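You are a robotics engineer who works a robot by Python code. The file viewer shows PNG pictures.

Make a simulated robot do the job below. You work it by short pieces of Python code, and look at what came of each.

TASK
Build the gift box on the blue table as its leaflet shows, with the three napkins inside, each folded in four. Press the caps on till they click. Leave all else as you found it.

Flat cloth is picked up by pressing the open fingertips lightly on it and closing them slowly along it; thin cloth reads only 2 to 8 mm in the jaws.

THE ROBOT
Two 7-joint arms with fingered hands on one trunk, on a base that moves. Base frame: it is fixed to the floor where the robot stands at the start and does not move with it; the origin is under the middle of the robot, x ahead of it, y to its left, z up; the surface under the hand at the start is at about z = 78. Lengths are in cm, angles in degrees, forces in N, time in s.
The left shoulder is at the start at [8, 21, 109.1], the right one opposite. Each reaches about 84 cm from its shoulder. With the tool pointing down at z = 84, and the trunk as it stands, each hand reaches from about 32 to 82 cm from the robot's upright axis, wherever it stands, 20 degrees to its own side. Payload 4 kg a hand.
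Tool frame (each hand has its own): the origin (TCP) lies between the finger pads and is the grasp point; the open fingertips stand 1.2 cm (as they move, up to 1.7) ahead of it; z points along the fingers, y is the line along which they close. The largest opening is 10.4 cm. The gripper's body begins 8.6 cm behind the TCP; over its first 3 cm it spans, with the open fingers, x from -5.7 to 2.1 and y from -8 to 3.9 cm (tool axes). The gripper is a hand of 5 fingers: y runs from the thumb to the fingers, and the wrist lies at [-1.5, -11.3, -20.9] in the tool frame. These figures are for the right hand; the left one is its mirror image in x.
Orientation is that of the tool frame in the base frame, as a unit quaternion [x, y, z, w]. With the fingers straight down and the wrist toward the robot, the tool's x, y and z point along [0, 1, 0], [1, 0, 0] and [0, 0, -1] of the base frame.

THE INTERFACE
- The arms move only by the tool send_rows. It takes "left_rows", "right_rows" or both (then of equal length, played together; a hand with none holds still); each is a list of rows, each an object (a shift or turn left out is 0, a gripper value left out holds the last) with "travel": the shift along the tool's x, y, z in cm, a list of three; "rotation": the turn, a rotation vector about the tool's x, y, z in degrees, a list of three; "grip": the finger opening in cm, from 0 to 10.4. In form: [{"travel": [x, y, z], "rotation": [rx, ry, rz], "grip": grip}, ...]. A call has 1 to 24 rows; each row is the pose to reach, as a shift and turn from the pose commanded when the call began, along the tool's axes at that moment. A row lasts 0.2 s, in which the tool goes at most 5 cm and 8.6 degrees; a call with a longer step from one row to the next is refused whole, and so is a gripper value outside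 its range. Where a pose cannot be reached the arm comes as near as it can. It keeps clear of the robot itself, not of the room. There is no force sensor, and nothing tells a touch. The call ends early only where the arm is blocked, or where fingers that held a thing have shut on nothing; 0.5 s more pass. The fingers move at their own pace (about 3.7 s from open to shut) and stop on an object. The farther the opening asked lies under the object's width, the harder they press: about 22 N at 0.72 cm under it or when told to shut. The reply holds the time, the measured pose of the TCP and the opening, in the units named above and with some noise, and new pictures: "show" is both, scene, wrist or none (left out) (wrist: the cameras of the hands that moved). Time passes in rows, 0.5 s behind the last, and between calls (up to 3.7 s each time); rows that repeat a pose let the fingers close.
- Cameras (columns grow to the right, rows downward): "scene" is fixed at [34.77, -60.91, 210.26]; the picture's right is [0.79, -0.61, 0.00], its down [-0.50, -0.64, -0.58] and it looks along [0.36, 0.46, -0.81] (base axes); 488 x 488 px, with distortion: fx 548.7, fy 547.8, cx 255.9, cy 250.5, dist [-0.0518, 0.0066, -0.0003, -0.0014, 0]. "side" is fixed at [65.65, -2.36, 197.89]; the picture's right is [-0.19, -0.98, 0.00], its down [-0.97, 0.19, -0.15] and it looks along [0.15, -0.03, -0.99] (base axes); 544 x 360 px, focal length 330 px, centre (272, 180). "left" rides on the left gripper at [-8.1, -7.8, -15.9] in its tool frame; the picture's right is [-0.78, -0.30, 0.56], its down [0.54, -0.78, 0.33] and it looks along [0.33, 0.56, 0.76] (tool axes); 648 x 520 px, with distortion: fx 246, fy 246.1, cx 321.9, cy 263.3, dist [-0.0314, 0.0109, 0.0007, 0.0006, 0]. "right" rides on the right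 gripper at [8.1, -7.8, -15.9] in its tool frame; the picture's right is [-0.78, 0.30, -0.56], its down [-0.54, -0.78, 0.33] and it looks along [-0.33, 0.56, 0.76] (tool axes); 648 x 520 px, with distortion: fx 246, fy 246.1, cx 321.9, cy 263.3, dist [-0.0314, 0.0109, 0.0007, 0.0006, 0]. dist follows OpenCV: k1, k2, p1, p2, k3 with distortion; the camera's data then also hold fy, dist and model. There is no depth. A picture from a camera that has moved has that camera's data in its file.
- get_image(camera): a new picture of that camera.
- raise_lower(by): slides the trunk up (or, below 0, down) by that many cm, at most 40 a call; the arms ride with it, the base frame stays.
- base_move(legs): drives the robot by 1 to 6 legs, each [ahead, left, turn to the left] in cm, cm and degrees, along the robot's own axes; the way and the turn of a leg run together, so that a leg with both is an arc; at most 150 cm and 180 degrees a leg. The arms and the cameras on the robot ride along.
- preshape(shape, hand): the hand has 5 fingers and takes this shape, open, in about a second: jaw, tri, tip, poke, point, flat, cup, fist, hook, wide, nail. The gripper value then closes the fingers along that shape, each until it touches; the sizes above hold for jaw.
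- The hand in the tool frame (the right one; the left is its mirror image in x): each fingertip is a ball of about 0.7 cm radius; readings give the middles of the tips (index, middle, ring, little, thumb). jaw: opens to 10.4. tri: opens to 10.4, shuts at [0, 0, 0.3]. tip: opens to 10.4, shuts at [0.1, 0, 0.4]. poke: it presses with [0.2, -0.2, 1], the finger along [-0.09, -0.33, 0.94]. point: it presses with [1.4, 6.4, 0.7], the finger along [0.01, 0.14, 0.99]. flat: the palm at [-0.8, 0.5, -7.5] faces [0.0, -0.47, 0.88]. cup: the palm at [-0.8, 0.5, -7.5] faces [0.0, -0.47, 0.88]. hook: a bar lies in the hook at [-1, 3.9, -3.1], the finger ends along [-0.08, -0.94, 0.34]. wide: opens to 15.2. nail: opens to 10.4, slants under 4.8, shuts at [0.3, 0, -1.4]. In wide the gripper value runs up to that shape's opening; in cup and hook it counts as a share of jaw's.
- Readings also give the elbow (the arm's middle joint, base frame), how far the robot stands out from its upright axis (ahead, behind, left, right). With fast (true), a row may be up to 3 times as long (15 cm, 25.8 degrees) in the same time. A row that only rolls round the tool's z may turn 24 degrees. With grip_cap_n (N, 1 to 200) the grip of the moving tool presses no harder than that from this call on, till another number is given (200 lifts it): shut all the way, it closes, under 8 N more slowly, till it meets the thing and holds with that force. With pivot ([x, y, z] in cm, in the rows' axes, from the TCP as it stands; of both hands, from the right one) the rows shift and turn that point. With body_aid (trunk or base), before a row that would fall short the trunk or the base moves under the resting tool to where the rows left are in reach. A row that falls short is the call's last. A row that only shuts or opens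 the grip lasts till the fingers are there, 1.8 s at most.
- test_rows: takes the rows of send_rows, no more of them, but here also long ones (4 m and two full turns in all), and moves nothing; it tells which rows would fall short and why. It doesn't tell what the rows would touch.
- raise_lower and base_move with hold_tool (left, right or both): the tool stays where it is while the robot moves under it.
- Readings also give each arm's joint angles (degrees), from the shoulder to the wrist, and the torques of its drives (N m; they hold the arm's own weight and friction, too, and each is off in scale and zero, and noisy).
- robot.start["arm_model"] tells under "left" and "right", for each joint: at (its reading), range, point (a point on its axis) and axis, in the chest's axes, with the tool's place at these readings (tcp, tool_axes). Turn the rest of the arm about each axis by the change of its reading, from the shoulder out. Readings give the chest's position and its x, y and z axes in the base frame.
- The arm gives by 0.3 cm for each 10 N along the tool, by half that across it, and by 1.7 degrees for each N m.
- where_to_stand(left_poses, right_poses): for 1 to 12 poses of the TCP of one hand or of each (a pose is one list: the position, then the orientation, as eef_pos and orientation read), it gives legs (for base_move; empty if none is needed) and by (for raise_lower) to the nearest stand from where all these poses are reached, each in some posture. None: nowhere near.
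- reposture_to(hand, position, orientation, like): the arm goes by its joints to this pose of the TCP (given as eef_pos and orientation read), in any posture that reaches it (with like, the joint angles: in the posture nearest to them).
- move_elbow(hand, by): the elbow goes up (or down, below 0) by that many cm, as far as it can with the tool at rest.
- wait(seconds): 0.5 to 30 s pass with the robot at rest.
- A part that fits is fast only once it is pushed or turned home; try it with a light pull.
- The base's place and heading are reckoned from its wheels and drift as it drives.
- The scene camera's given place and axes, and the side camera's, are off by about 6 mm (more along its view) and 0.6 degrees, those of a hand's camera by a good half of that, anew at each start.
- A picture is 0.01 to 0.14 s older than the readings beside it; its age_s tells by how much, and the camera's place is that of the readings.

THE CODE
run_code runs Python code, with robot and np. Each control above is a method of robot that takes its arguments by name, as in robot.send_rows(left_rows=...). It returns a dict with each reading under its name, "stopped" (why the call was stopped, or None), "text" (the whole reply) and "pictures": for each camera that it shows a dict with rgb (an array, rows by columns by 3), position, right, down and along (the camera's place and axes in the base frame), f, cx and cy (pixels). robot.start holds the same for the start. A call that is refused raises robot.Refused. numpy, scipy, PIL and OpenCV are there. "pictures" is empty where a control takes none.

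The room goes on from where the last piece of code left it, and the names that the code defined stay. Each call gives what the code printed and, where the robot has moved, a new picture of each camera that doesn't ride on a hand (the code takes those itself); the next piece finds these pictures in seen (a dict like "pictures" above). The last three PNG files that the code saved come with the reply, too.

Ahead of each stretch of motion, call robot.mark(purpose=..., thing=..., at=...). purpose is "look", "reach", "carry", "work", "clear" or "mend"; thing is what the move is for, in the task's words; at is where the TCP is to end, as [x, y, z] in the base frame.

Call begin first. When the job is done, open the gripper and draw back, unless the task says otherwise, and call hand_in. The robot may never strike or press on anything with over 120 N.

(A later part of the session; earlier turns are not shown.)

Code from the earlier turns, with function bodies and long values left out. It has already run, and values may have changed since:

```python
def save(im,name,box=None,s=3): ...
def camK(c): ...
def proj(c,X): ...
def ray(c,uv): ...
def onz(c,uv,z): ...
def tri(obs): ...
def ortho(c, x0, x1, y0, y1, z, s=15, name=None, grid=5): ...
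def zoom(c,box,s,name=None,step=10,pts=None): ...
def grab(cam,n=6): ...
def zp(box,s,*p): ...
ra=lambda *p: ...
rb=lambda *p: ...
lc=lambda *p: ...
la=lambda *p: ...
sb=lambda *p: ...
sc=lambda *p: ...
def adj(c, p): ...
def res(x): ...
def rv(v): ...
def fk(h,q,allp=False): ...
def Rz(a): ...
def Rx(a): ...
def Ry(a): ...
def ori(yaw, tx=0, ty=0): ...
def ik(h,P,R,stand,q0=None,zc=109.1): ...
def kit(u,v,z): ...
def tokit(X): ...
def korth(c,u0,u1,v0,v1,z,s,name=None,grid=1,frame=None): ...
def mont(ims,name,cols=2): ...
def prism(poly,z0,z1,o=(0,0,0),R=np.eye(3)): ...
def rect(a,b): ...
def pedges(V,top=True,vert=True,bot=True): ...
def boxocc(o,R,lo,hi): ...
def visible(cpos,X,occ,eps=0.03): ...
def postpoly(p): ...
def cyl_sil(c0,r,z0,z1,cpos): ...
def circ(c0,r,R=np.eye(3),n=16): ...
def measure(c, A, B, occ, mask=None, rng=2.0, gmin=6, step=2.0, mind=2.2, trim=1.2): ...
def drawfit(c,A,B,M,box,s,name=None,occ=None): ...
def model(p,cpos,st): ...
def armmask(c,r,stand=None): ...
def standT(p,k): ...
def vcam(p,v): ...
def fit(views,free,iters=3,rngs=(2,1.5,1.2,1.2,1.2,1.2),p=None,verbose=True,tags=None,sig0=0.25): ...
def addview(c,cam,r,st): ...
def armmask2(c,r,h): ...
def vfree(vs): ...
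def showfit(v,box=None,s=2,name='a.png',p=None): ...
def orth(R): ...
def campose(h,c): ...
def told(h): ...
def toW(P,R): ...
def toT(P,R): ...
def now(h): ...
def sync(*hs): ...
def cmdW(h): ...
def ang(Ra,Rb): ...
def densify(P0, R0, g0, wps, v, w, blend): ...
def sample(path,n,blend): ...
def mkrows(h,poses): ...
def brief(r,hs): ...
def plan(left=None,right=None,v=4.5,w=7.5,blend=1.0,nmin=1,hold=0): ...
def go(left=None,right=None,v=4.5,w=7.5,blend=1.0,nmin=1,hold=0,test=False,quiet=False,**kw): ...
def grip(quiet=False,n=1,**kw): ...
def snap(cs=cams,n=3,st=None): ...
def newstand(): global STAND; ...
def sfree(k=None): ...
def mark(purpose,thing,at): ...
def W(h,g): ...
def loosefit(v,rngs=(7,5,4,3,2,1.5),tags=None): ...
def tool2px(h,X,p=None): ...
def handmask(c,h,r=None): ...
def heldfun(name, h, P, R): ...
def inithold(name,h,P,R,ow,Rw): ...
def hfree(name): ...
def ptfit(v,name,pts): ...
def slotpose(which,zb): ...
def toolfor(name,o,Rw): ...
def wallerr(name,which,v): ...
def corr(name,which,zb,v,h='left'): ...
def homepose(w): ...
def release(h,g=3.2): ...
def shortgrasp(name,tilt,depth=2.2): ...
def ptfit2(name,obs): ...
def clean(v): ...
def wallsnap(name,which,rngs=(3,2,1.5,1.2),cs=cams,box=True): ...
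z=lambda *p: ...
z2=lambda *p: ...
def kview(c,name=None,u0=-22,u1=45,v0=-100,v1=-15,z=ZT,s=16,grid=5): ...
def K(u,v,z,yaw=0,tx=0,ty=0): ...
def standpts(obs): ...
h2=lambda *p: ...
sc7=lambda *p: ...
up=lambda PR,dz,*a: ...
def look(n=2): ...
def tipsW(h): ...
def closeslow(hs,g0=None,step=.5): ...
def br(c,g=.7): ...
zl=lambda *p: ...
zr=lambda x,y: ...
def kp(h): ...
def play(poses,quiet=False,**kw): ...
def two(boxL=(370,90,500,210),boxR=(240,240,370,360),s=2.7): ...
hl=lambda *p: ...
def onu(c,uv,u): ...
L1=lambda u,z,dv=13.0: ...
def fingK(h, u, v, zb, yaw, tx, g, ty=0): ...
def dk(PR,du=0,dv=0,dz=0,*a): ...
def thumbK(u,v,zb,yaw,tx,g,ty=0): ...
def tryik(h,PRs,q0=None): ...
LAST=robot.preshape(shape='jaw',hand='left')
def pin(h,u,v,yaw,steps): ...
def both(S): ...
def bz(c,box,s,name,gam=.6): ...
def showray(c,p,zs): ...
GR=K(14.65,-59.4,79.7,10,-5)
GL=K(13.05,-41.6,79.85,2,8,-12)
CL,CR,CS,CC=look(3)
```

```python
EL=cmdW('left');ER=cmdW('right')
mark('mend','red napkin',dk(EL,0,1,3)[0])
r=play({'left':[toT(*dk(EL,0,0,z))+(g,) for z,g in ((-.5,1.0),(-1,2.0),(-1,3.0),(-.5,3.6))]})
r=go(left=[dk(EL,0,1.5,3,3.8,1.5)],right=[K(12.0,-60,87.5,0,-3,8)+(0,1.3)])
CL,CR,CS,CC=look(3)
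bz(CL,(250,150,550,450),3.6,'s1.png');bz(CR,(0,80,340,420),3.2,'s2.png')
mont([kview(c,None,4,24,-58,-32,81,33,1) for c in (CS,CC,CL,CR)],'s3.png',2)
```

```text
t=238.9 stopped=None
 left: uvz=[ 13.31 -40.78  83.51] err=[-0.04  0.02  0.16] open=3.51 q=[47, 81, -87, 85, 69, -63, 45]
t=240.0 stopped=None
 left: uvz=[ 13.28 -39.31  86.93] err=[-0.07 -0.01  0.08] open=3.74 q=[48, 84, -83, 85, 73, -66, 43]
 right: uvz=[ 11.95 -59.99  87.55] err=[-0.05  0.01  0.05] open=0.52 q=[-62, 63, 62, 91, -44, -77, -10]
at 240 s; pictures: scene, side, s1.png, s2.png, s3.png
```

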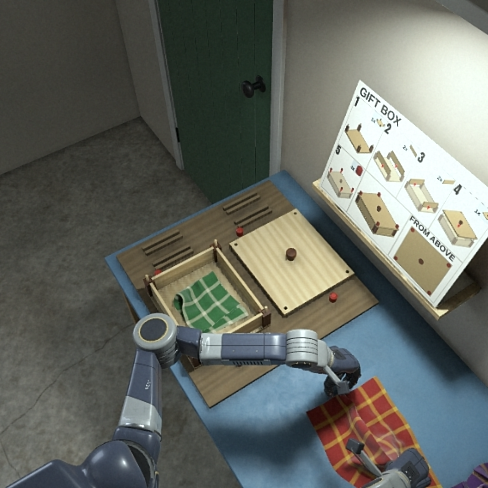

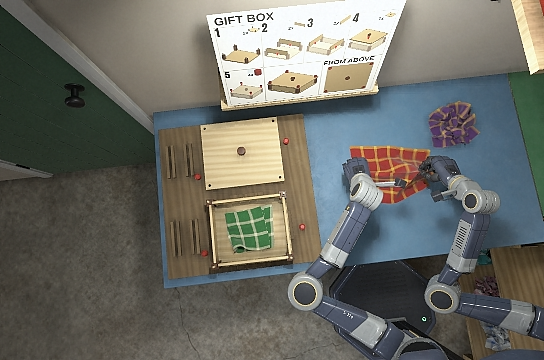

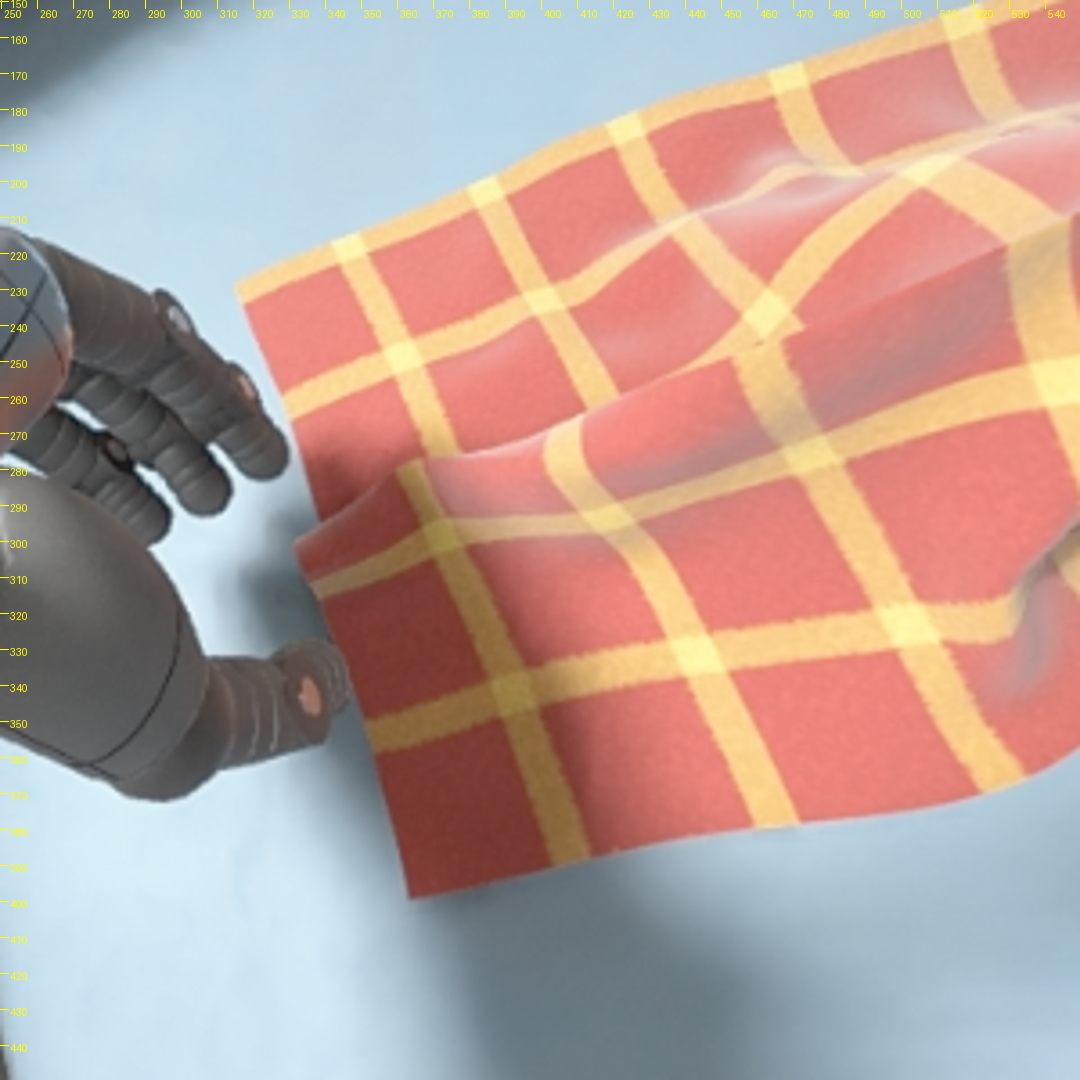

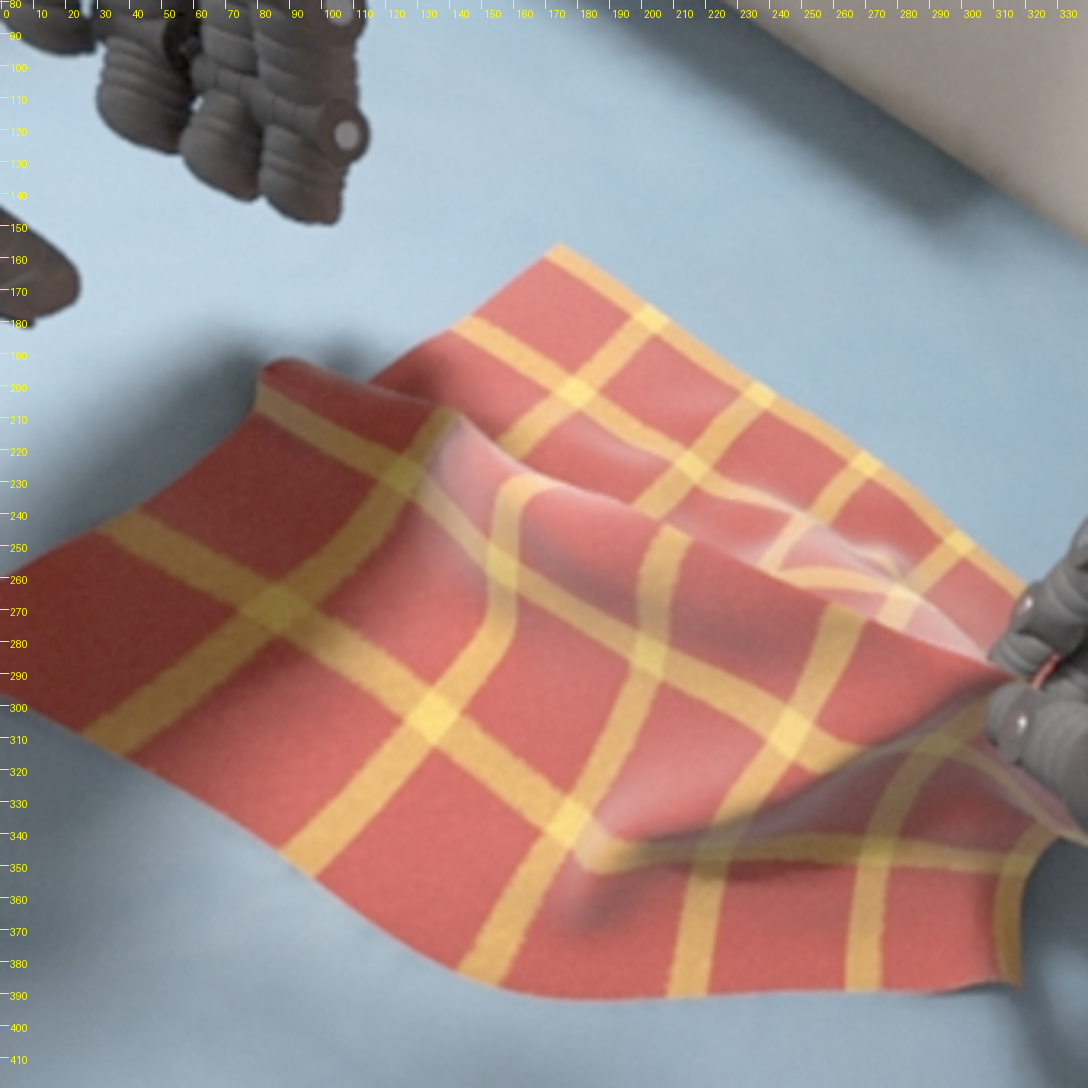

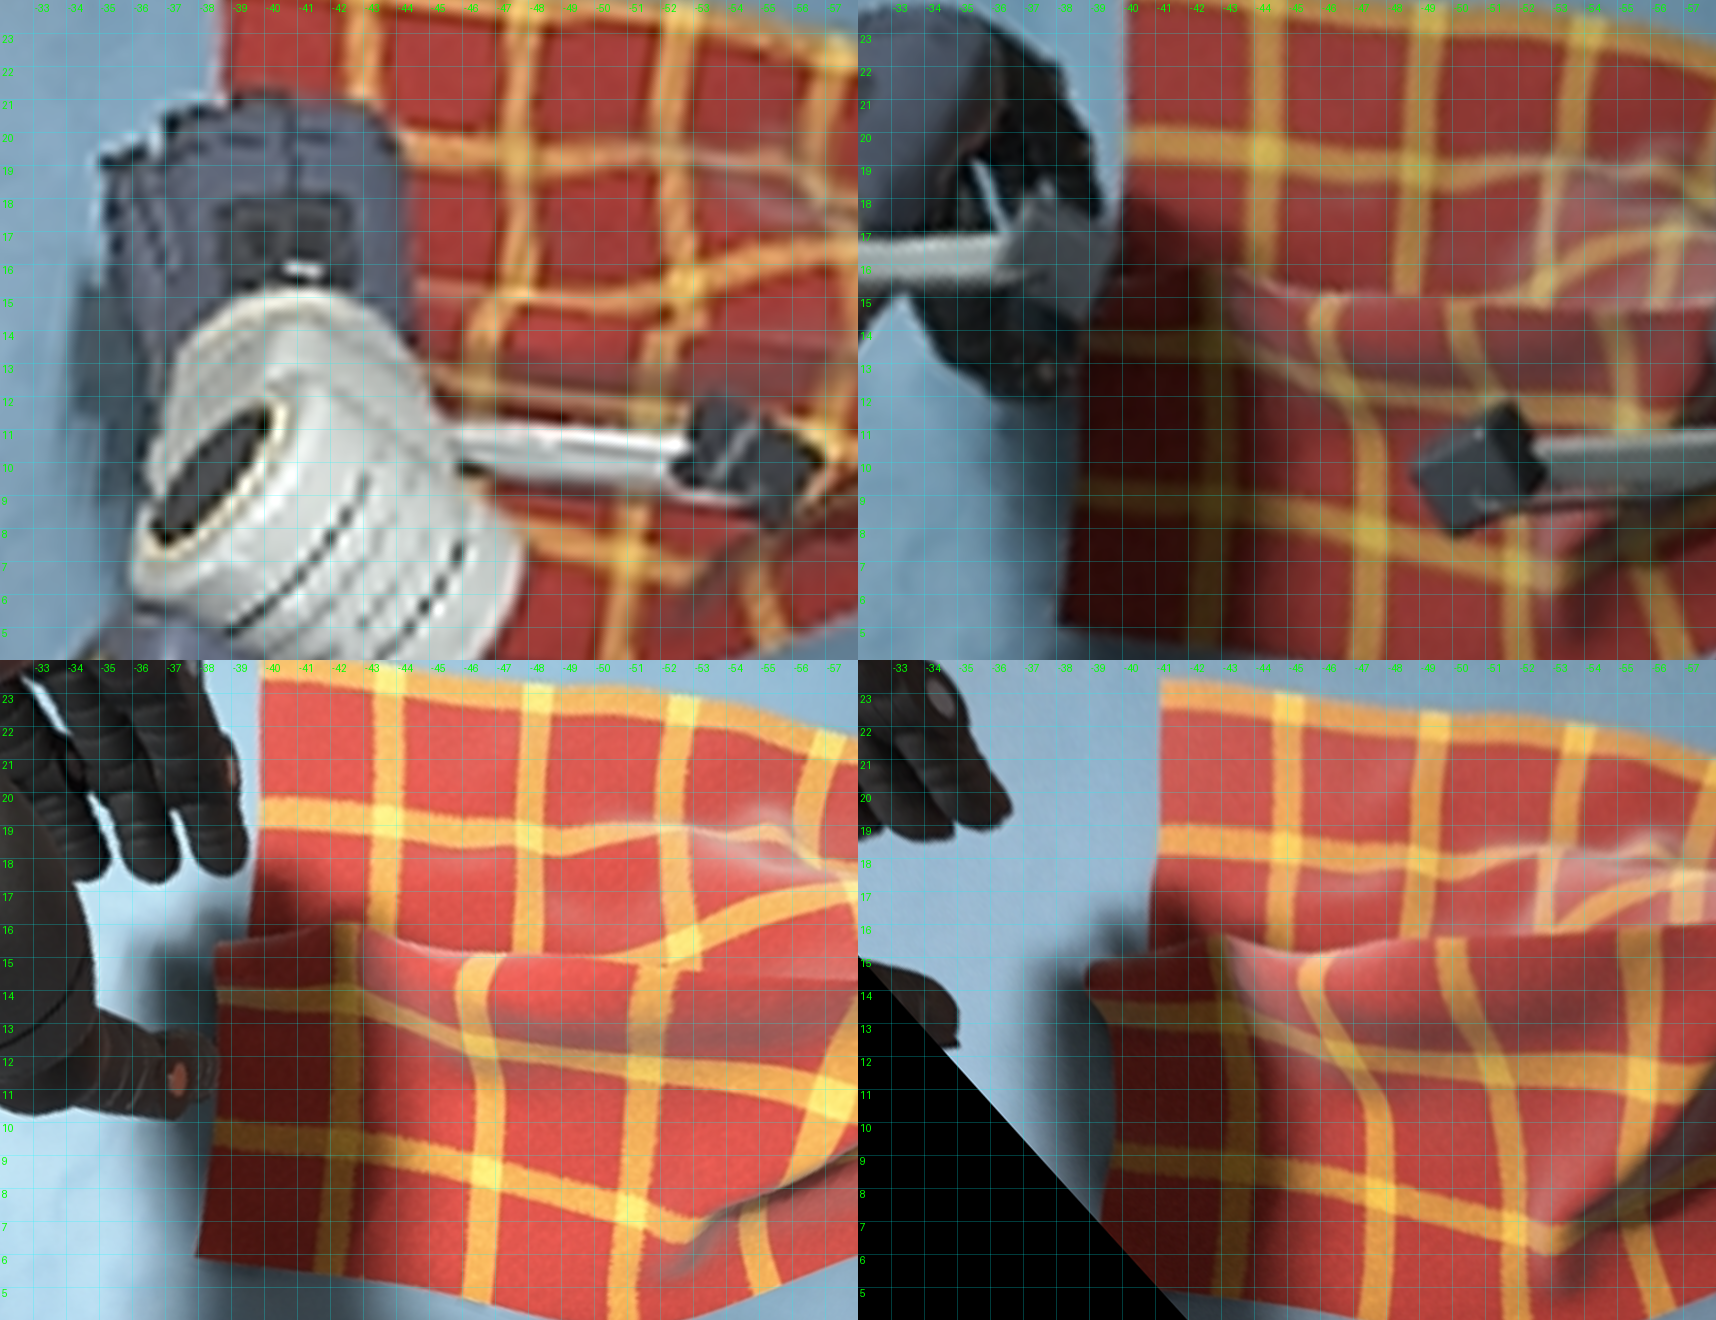

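```python
for n,a,b in [('edge 20',(337,313),(81,205)),('edge top',(332,300),(88,192)),('42 x',(372,297),(127,228)),('42 crest',(365,278),(139,207)),('46 x',(417,293),(156,257)),('46 bend',(406,281),(159,237)),('46 crest',(407,266),(168,229)),('51 x',(473,276),(202,286)),('51 crest',(461,246),(210,245)),('56 x',(544,259),(247,309)),('56 crest',(537,214),(264,269)),('far5 42',(361,249),(179,201)),('far5 46',(400,233),(216,224))]:
    X,e=tri([(CL,a),(CR,b)]); print(n,tokit(X).round(2),e)
```

```text
edge 20 [ 14.39 -38.1   78.75] [0.12, 0.12]
edge top [ 15.47 -38.33  79.89] [0.28, 0.28]
42 x [ 14.33 -42.35  78.82] [0.11, 0.11]
42 crest [ 15.9  -42.66  80.77] [0.14, 0.14]
46 x [ 12.46 -46.5   80.11] [0.11, 0.11]
46 bend [ 13.65 -46.04  81.52] [0.08, 0.08]
46 crest [ 14.39 -46.6   82.62] [0.28, 0.28]
51 x [ 11.56 -51.37  80.94] [0.13, 0.13]
51 crest [ 13.34 -50.66  85.09] [0.1, 0.1]
56 x [ 10.3  -55.65  83.37] [0.09, 0.09]
56 crest [ 12.59 -55.26  86.87] [0.04, 0.04]
far5 42 [ 20.46 -43.66  78.02] [0.04, 0.04]
far5 46 [ 19.88 -48.45  78.32] [0.03, 0.03]
at 240 s; pictures: none, as the robot has not moved
```

```python
A=fingK('left',8.3,-40.3,77.85,-5,2,4.5)
mark('mend','red napkin',dk(A,-8.5,0.3)[0])
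r=go(left=[up(A,2.2,4.5),A+(4.5,.9),dk(A,-8.5,.3,0,4.5,1.5)],blend=.2)
print(tokit(tipsW('left')).round(2).tolist())
CL,CR,CS,CC=look(3)
bz(CL,(250,80,550,380),3.6,'s1.png');bz(CR,(0,80,340,420),3.2,'s2.png')
mont([kview(c,None,-6,28,-66,-32,78.15,25,2) for c in (CS,CC,CL,CR)],'s3.png',2)
```

```text
t=242.7 stopped=None
 left: uvz=[ -3.24 -40.03  79.25] err=[-0.08 -0.04  0.19] open=4.51 q=[66, 77, -105, 125, 39, -68, 64]
[[-0.38, -40.88, 78.78], [-0.32, -39.08, 78.75], [0.02, -37.5, 79.16], [0.36, -36.0, 80.36], [-6.27, -39.82, 79.05]]
at 243 s; pictures: scene, side, s1.png, s2.png, s3.png
```

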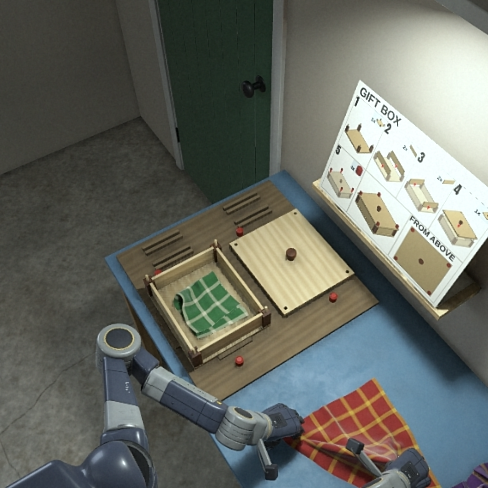

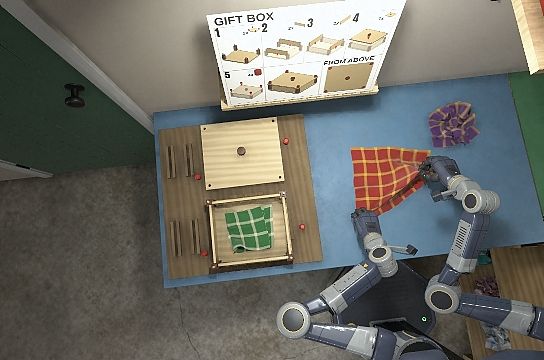

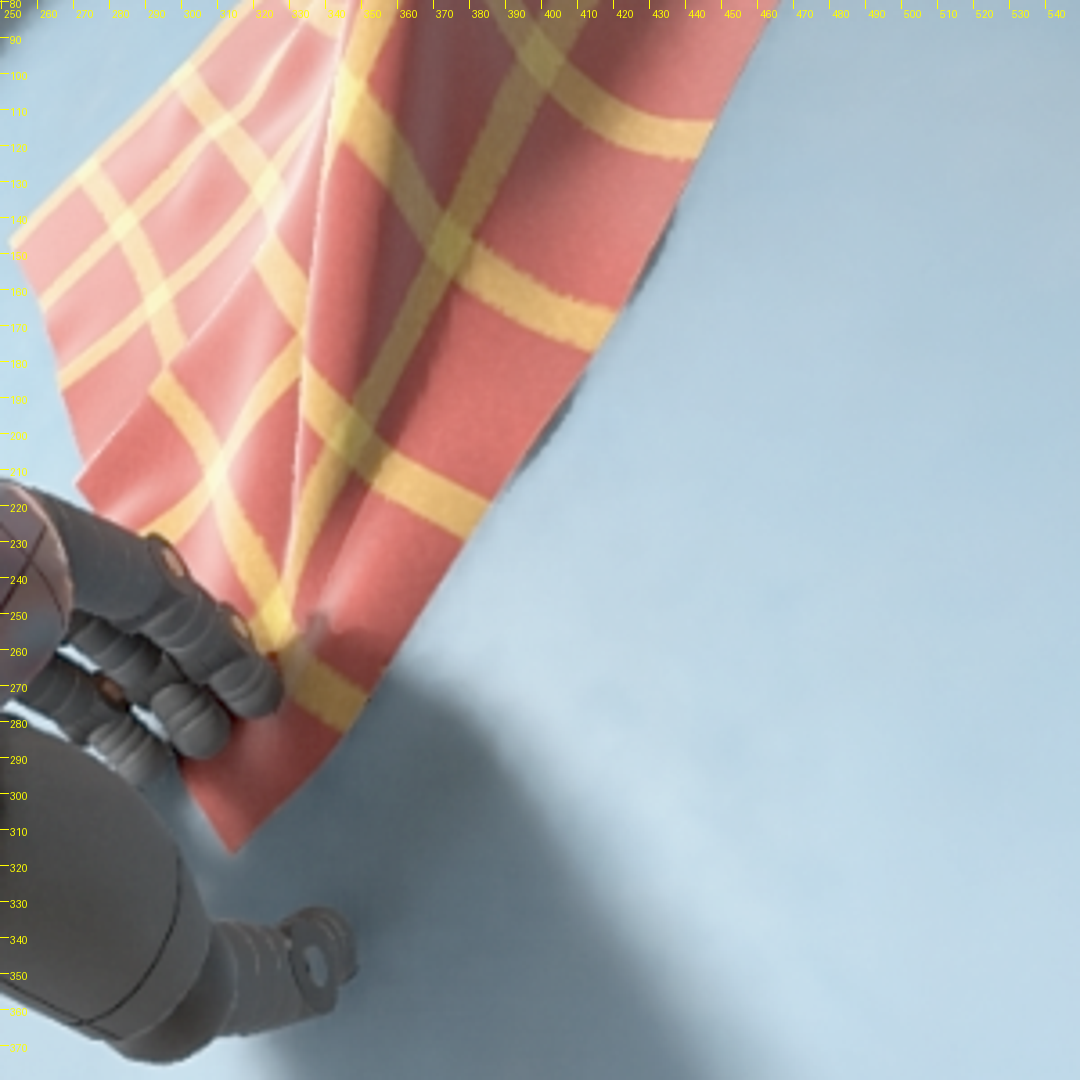

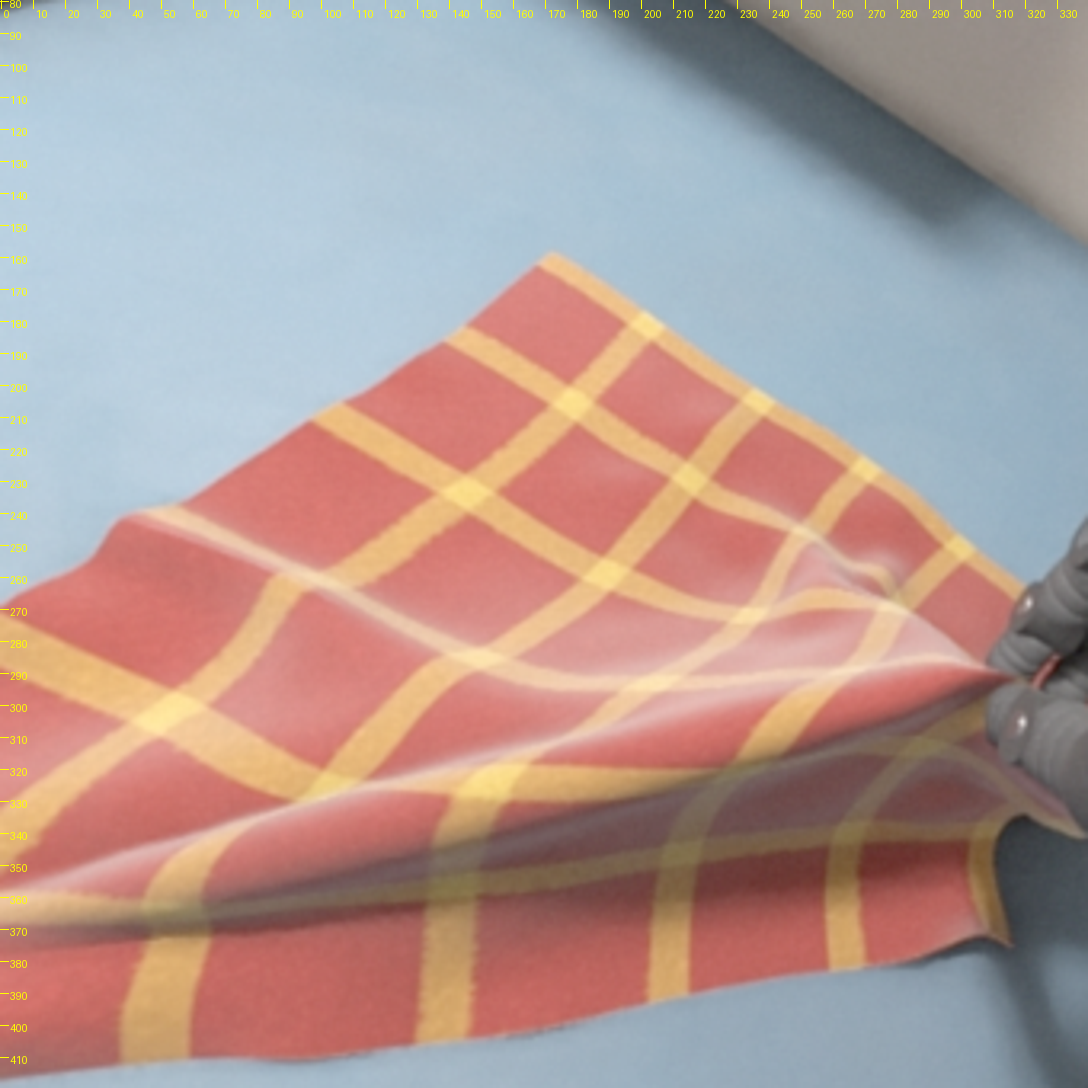

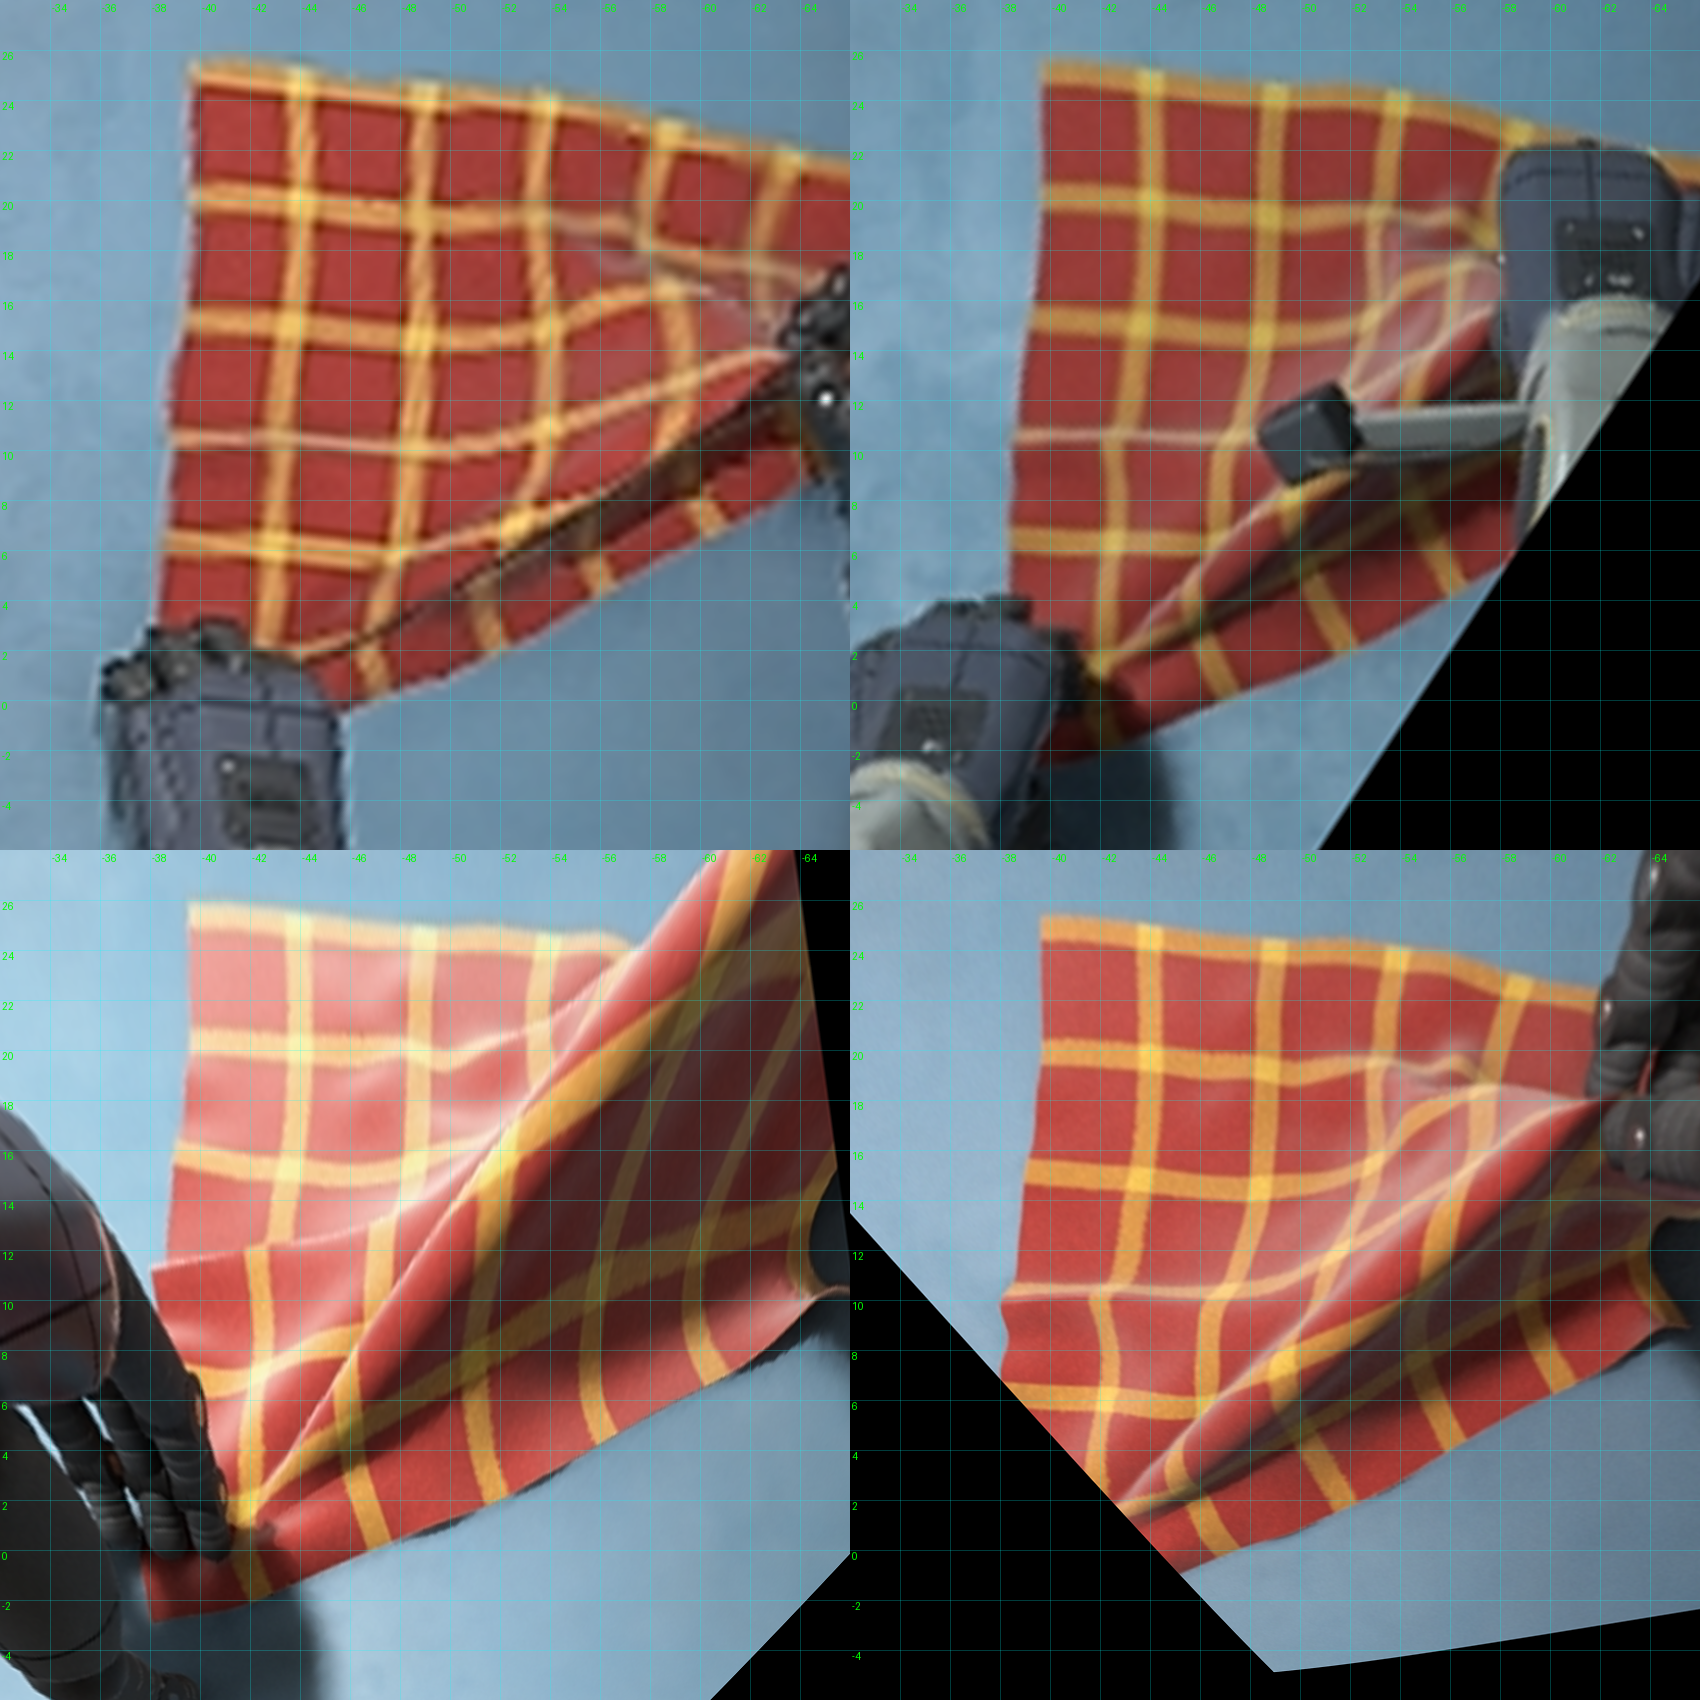

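```python
PLu=(11.3,-40.7,-4)
ML=K(PLu[0],PLu[1],78.78,PLu[2],-1.0)
mark('mend','red napkin',ML[0])
r=go(left=[up(cmdW('left'),2.2,5,1.5),dk(ML,-4,0,4,7),up(ML,2.2,7.7,2),up(ML,1,7.7,1.2),ML+(7.7,.6)],blend=.5)
print(tokit(tipsW('left'))[[0,1,4]].round(2).tolist())
r=play({'left':pin('left',*PLu,[(78.74,-1.1,7.1),(78.7,-1.4,6.7),(78.66,-2,6.3)])})
print(tokit(tipsW('left'))[[0,1,4]].round(2).tolist())
CL,CR,CS,CC=look(3)
bz(CL,(250,160,490,400),4.5,'s1.png');bz(CR,(0,100,340,440),3.2,'s2.png')
```

```text
t=245.0 stopped=None
 left: uvz=[ 11.26 -40.69  79.07] err=[-0.04  0.01  0.29] open=7.73 q=[48, 77, -96, 95, 46, -60, 54]
[[15.76, -41.69, 78.76], [15.99, -39.91, 78.75], [6.68, -40.44, 78.67]]
t=246.1 stopped=None
 left: uvz=[ 11.35 -40.71  78.92] err=[ 0.05 -0.01  0.26] open=3.4 q=[49, 76, -97, 96, 44, -59, 55]
[[13.39, -41.43, 78.7], [13.78, -39.69, 78.65], [10.09, -40.77, 78.89]]
at 246 s; pictures: scene, side, s1.png, s2.png
```

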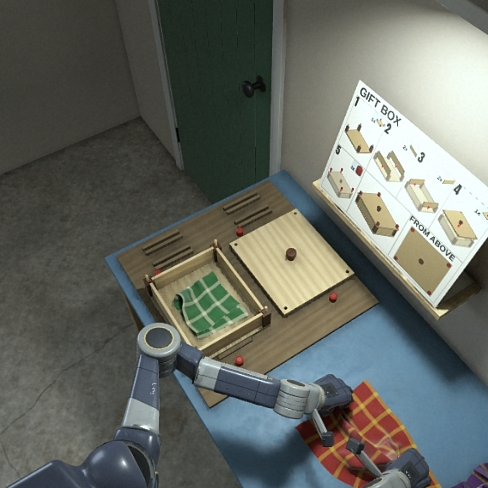

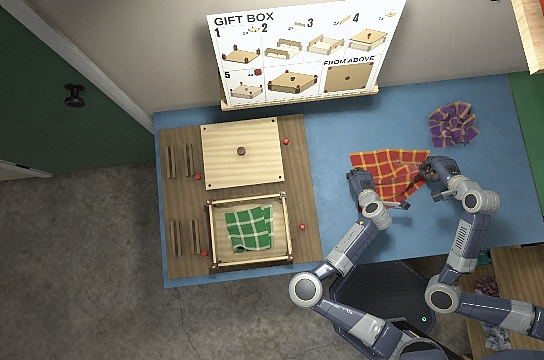

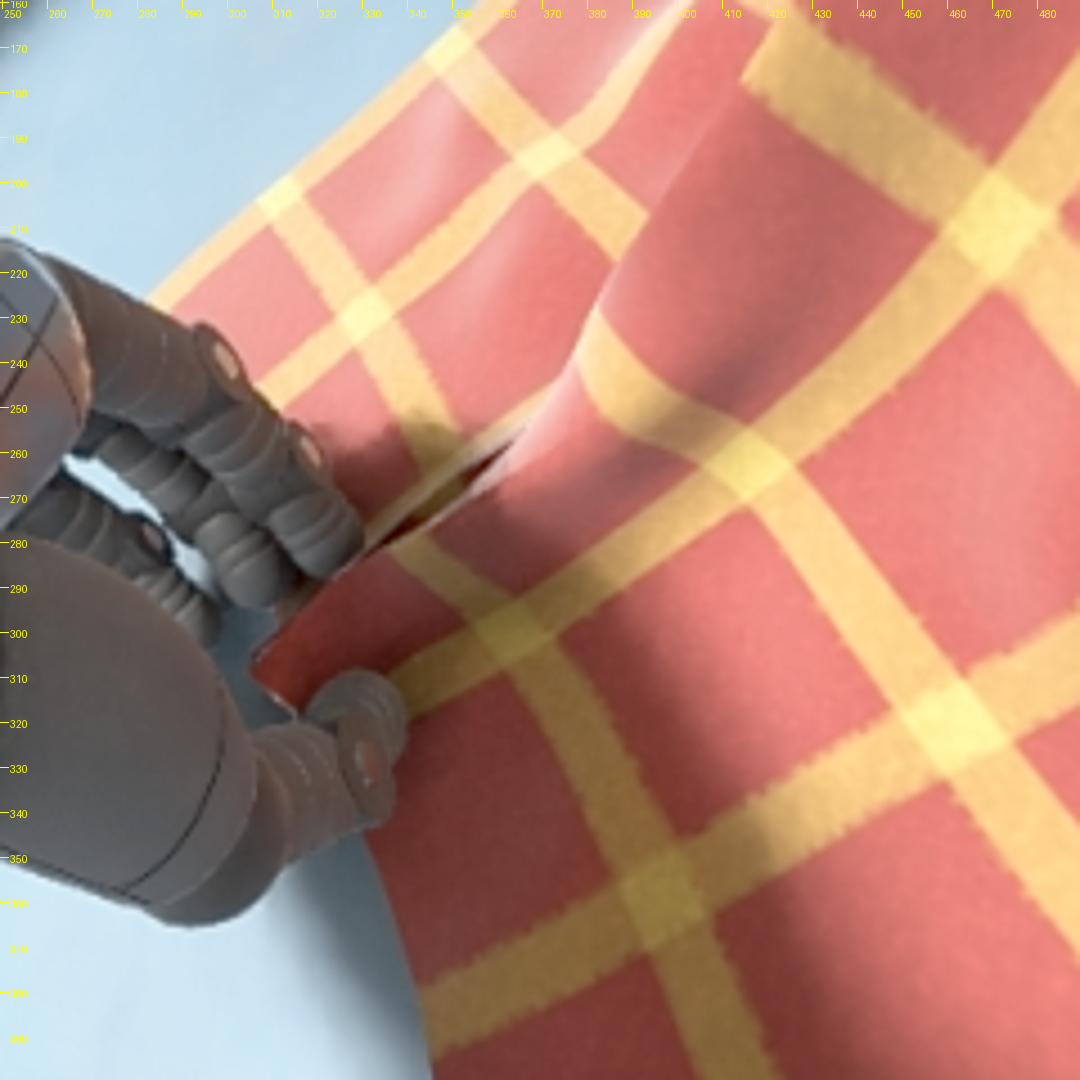

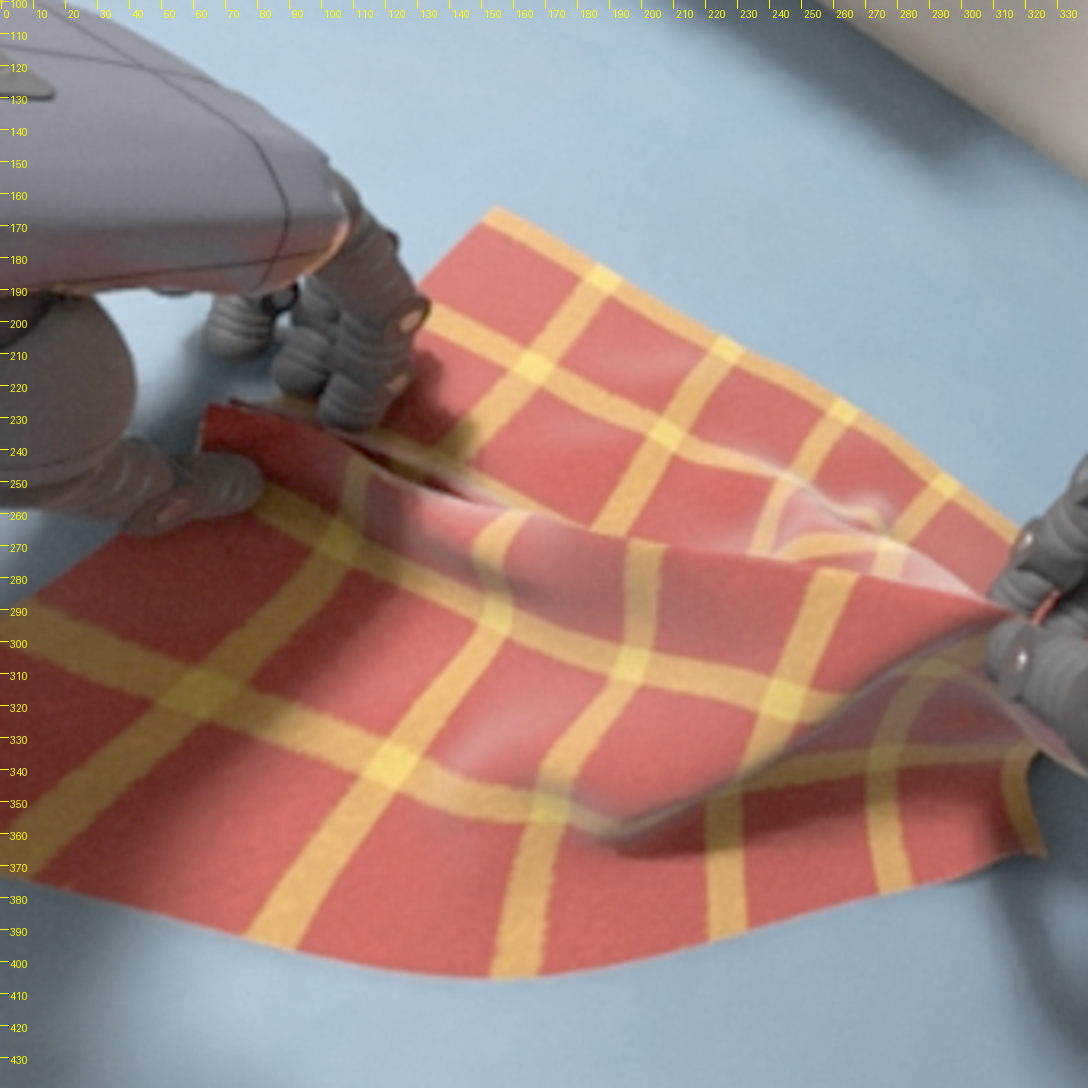

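```python
r=play({'left':pin('left',*PLu,[(78.72,-3.5,5.2),(78.75,-4.5,4.0),(78.8,-5,2.8),(78.85,-5,1.6),(78.9,-5,.6),(78.9,-5,0),(78.9,-5,0)])})
print(LAST['left_fingertips'])
EL=cmdW('left')
mark('work','red napkin',kit(11,-40.5,87.5))
r=go(left=[dk(EL,0,0,1.5,0,.7),K(11.3,-39.6,87.5,-4,-4,-3)+(0,1.8)])
print(LAST['left_fingertips'])
CL,CR,CS,CC=look(3)
bz(CL,(250,120,610,480),3,'s1.png');bz(CR,(0,100,360,460),3,'s2.png')
mont([kview(c,None,-6,28,-70,-34,78.15,25,2) for c in (CS,CC)],'s3.png',2)
```

```text
t=248.7 stopped=None
 left: uvz=[ 11.24 -40.68  79.05] err=[-0.06  0.02  0.15] open=0.59 q=[50, 75, -97, 98, 40, -58, 57]
[[-0.6, 1.12, 0.39], [1.02, 0.72, 0.26], [2.83, 0.59, 0.0], [4.32, 0.81, -1.24], [-0.17, -0.19, -0.08]]
t=250.6 stopped=None
 left: uvz=[ 11.26 -39.57  87.57] err=[-0.04  0.03  0.07] open=0.48 q=[53, 85, -88, 100, 57, -62, 51]
[[-0.57, 1.16, 0.46], [1.07, 0.83, 0.24], [2.76, 0.5, 0.05], [4.22, 0.57, -1.16], [-0.19, -0.09, 0.0]]
at 251 s; pictures: scene, side, s1.png, s2.png, s3.png
```

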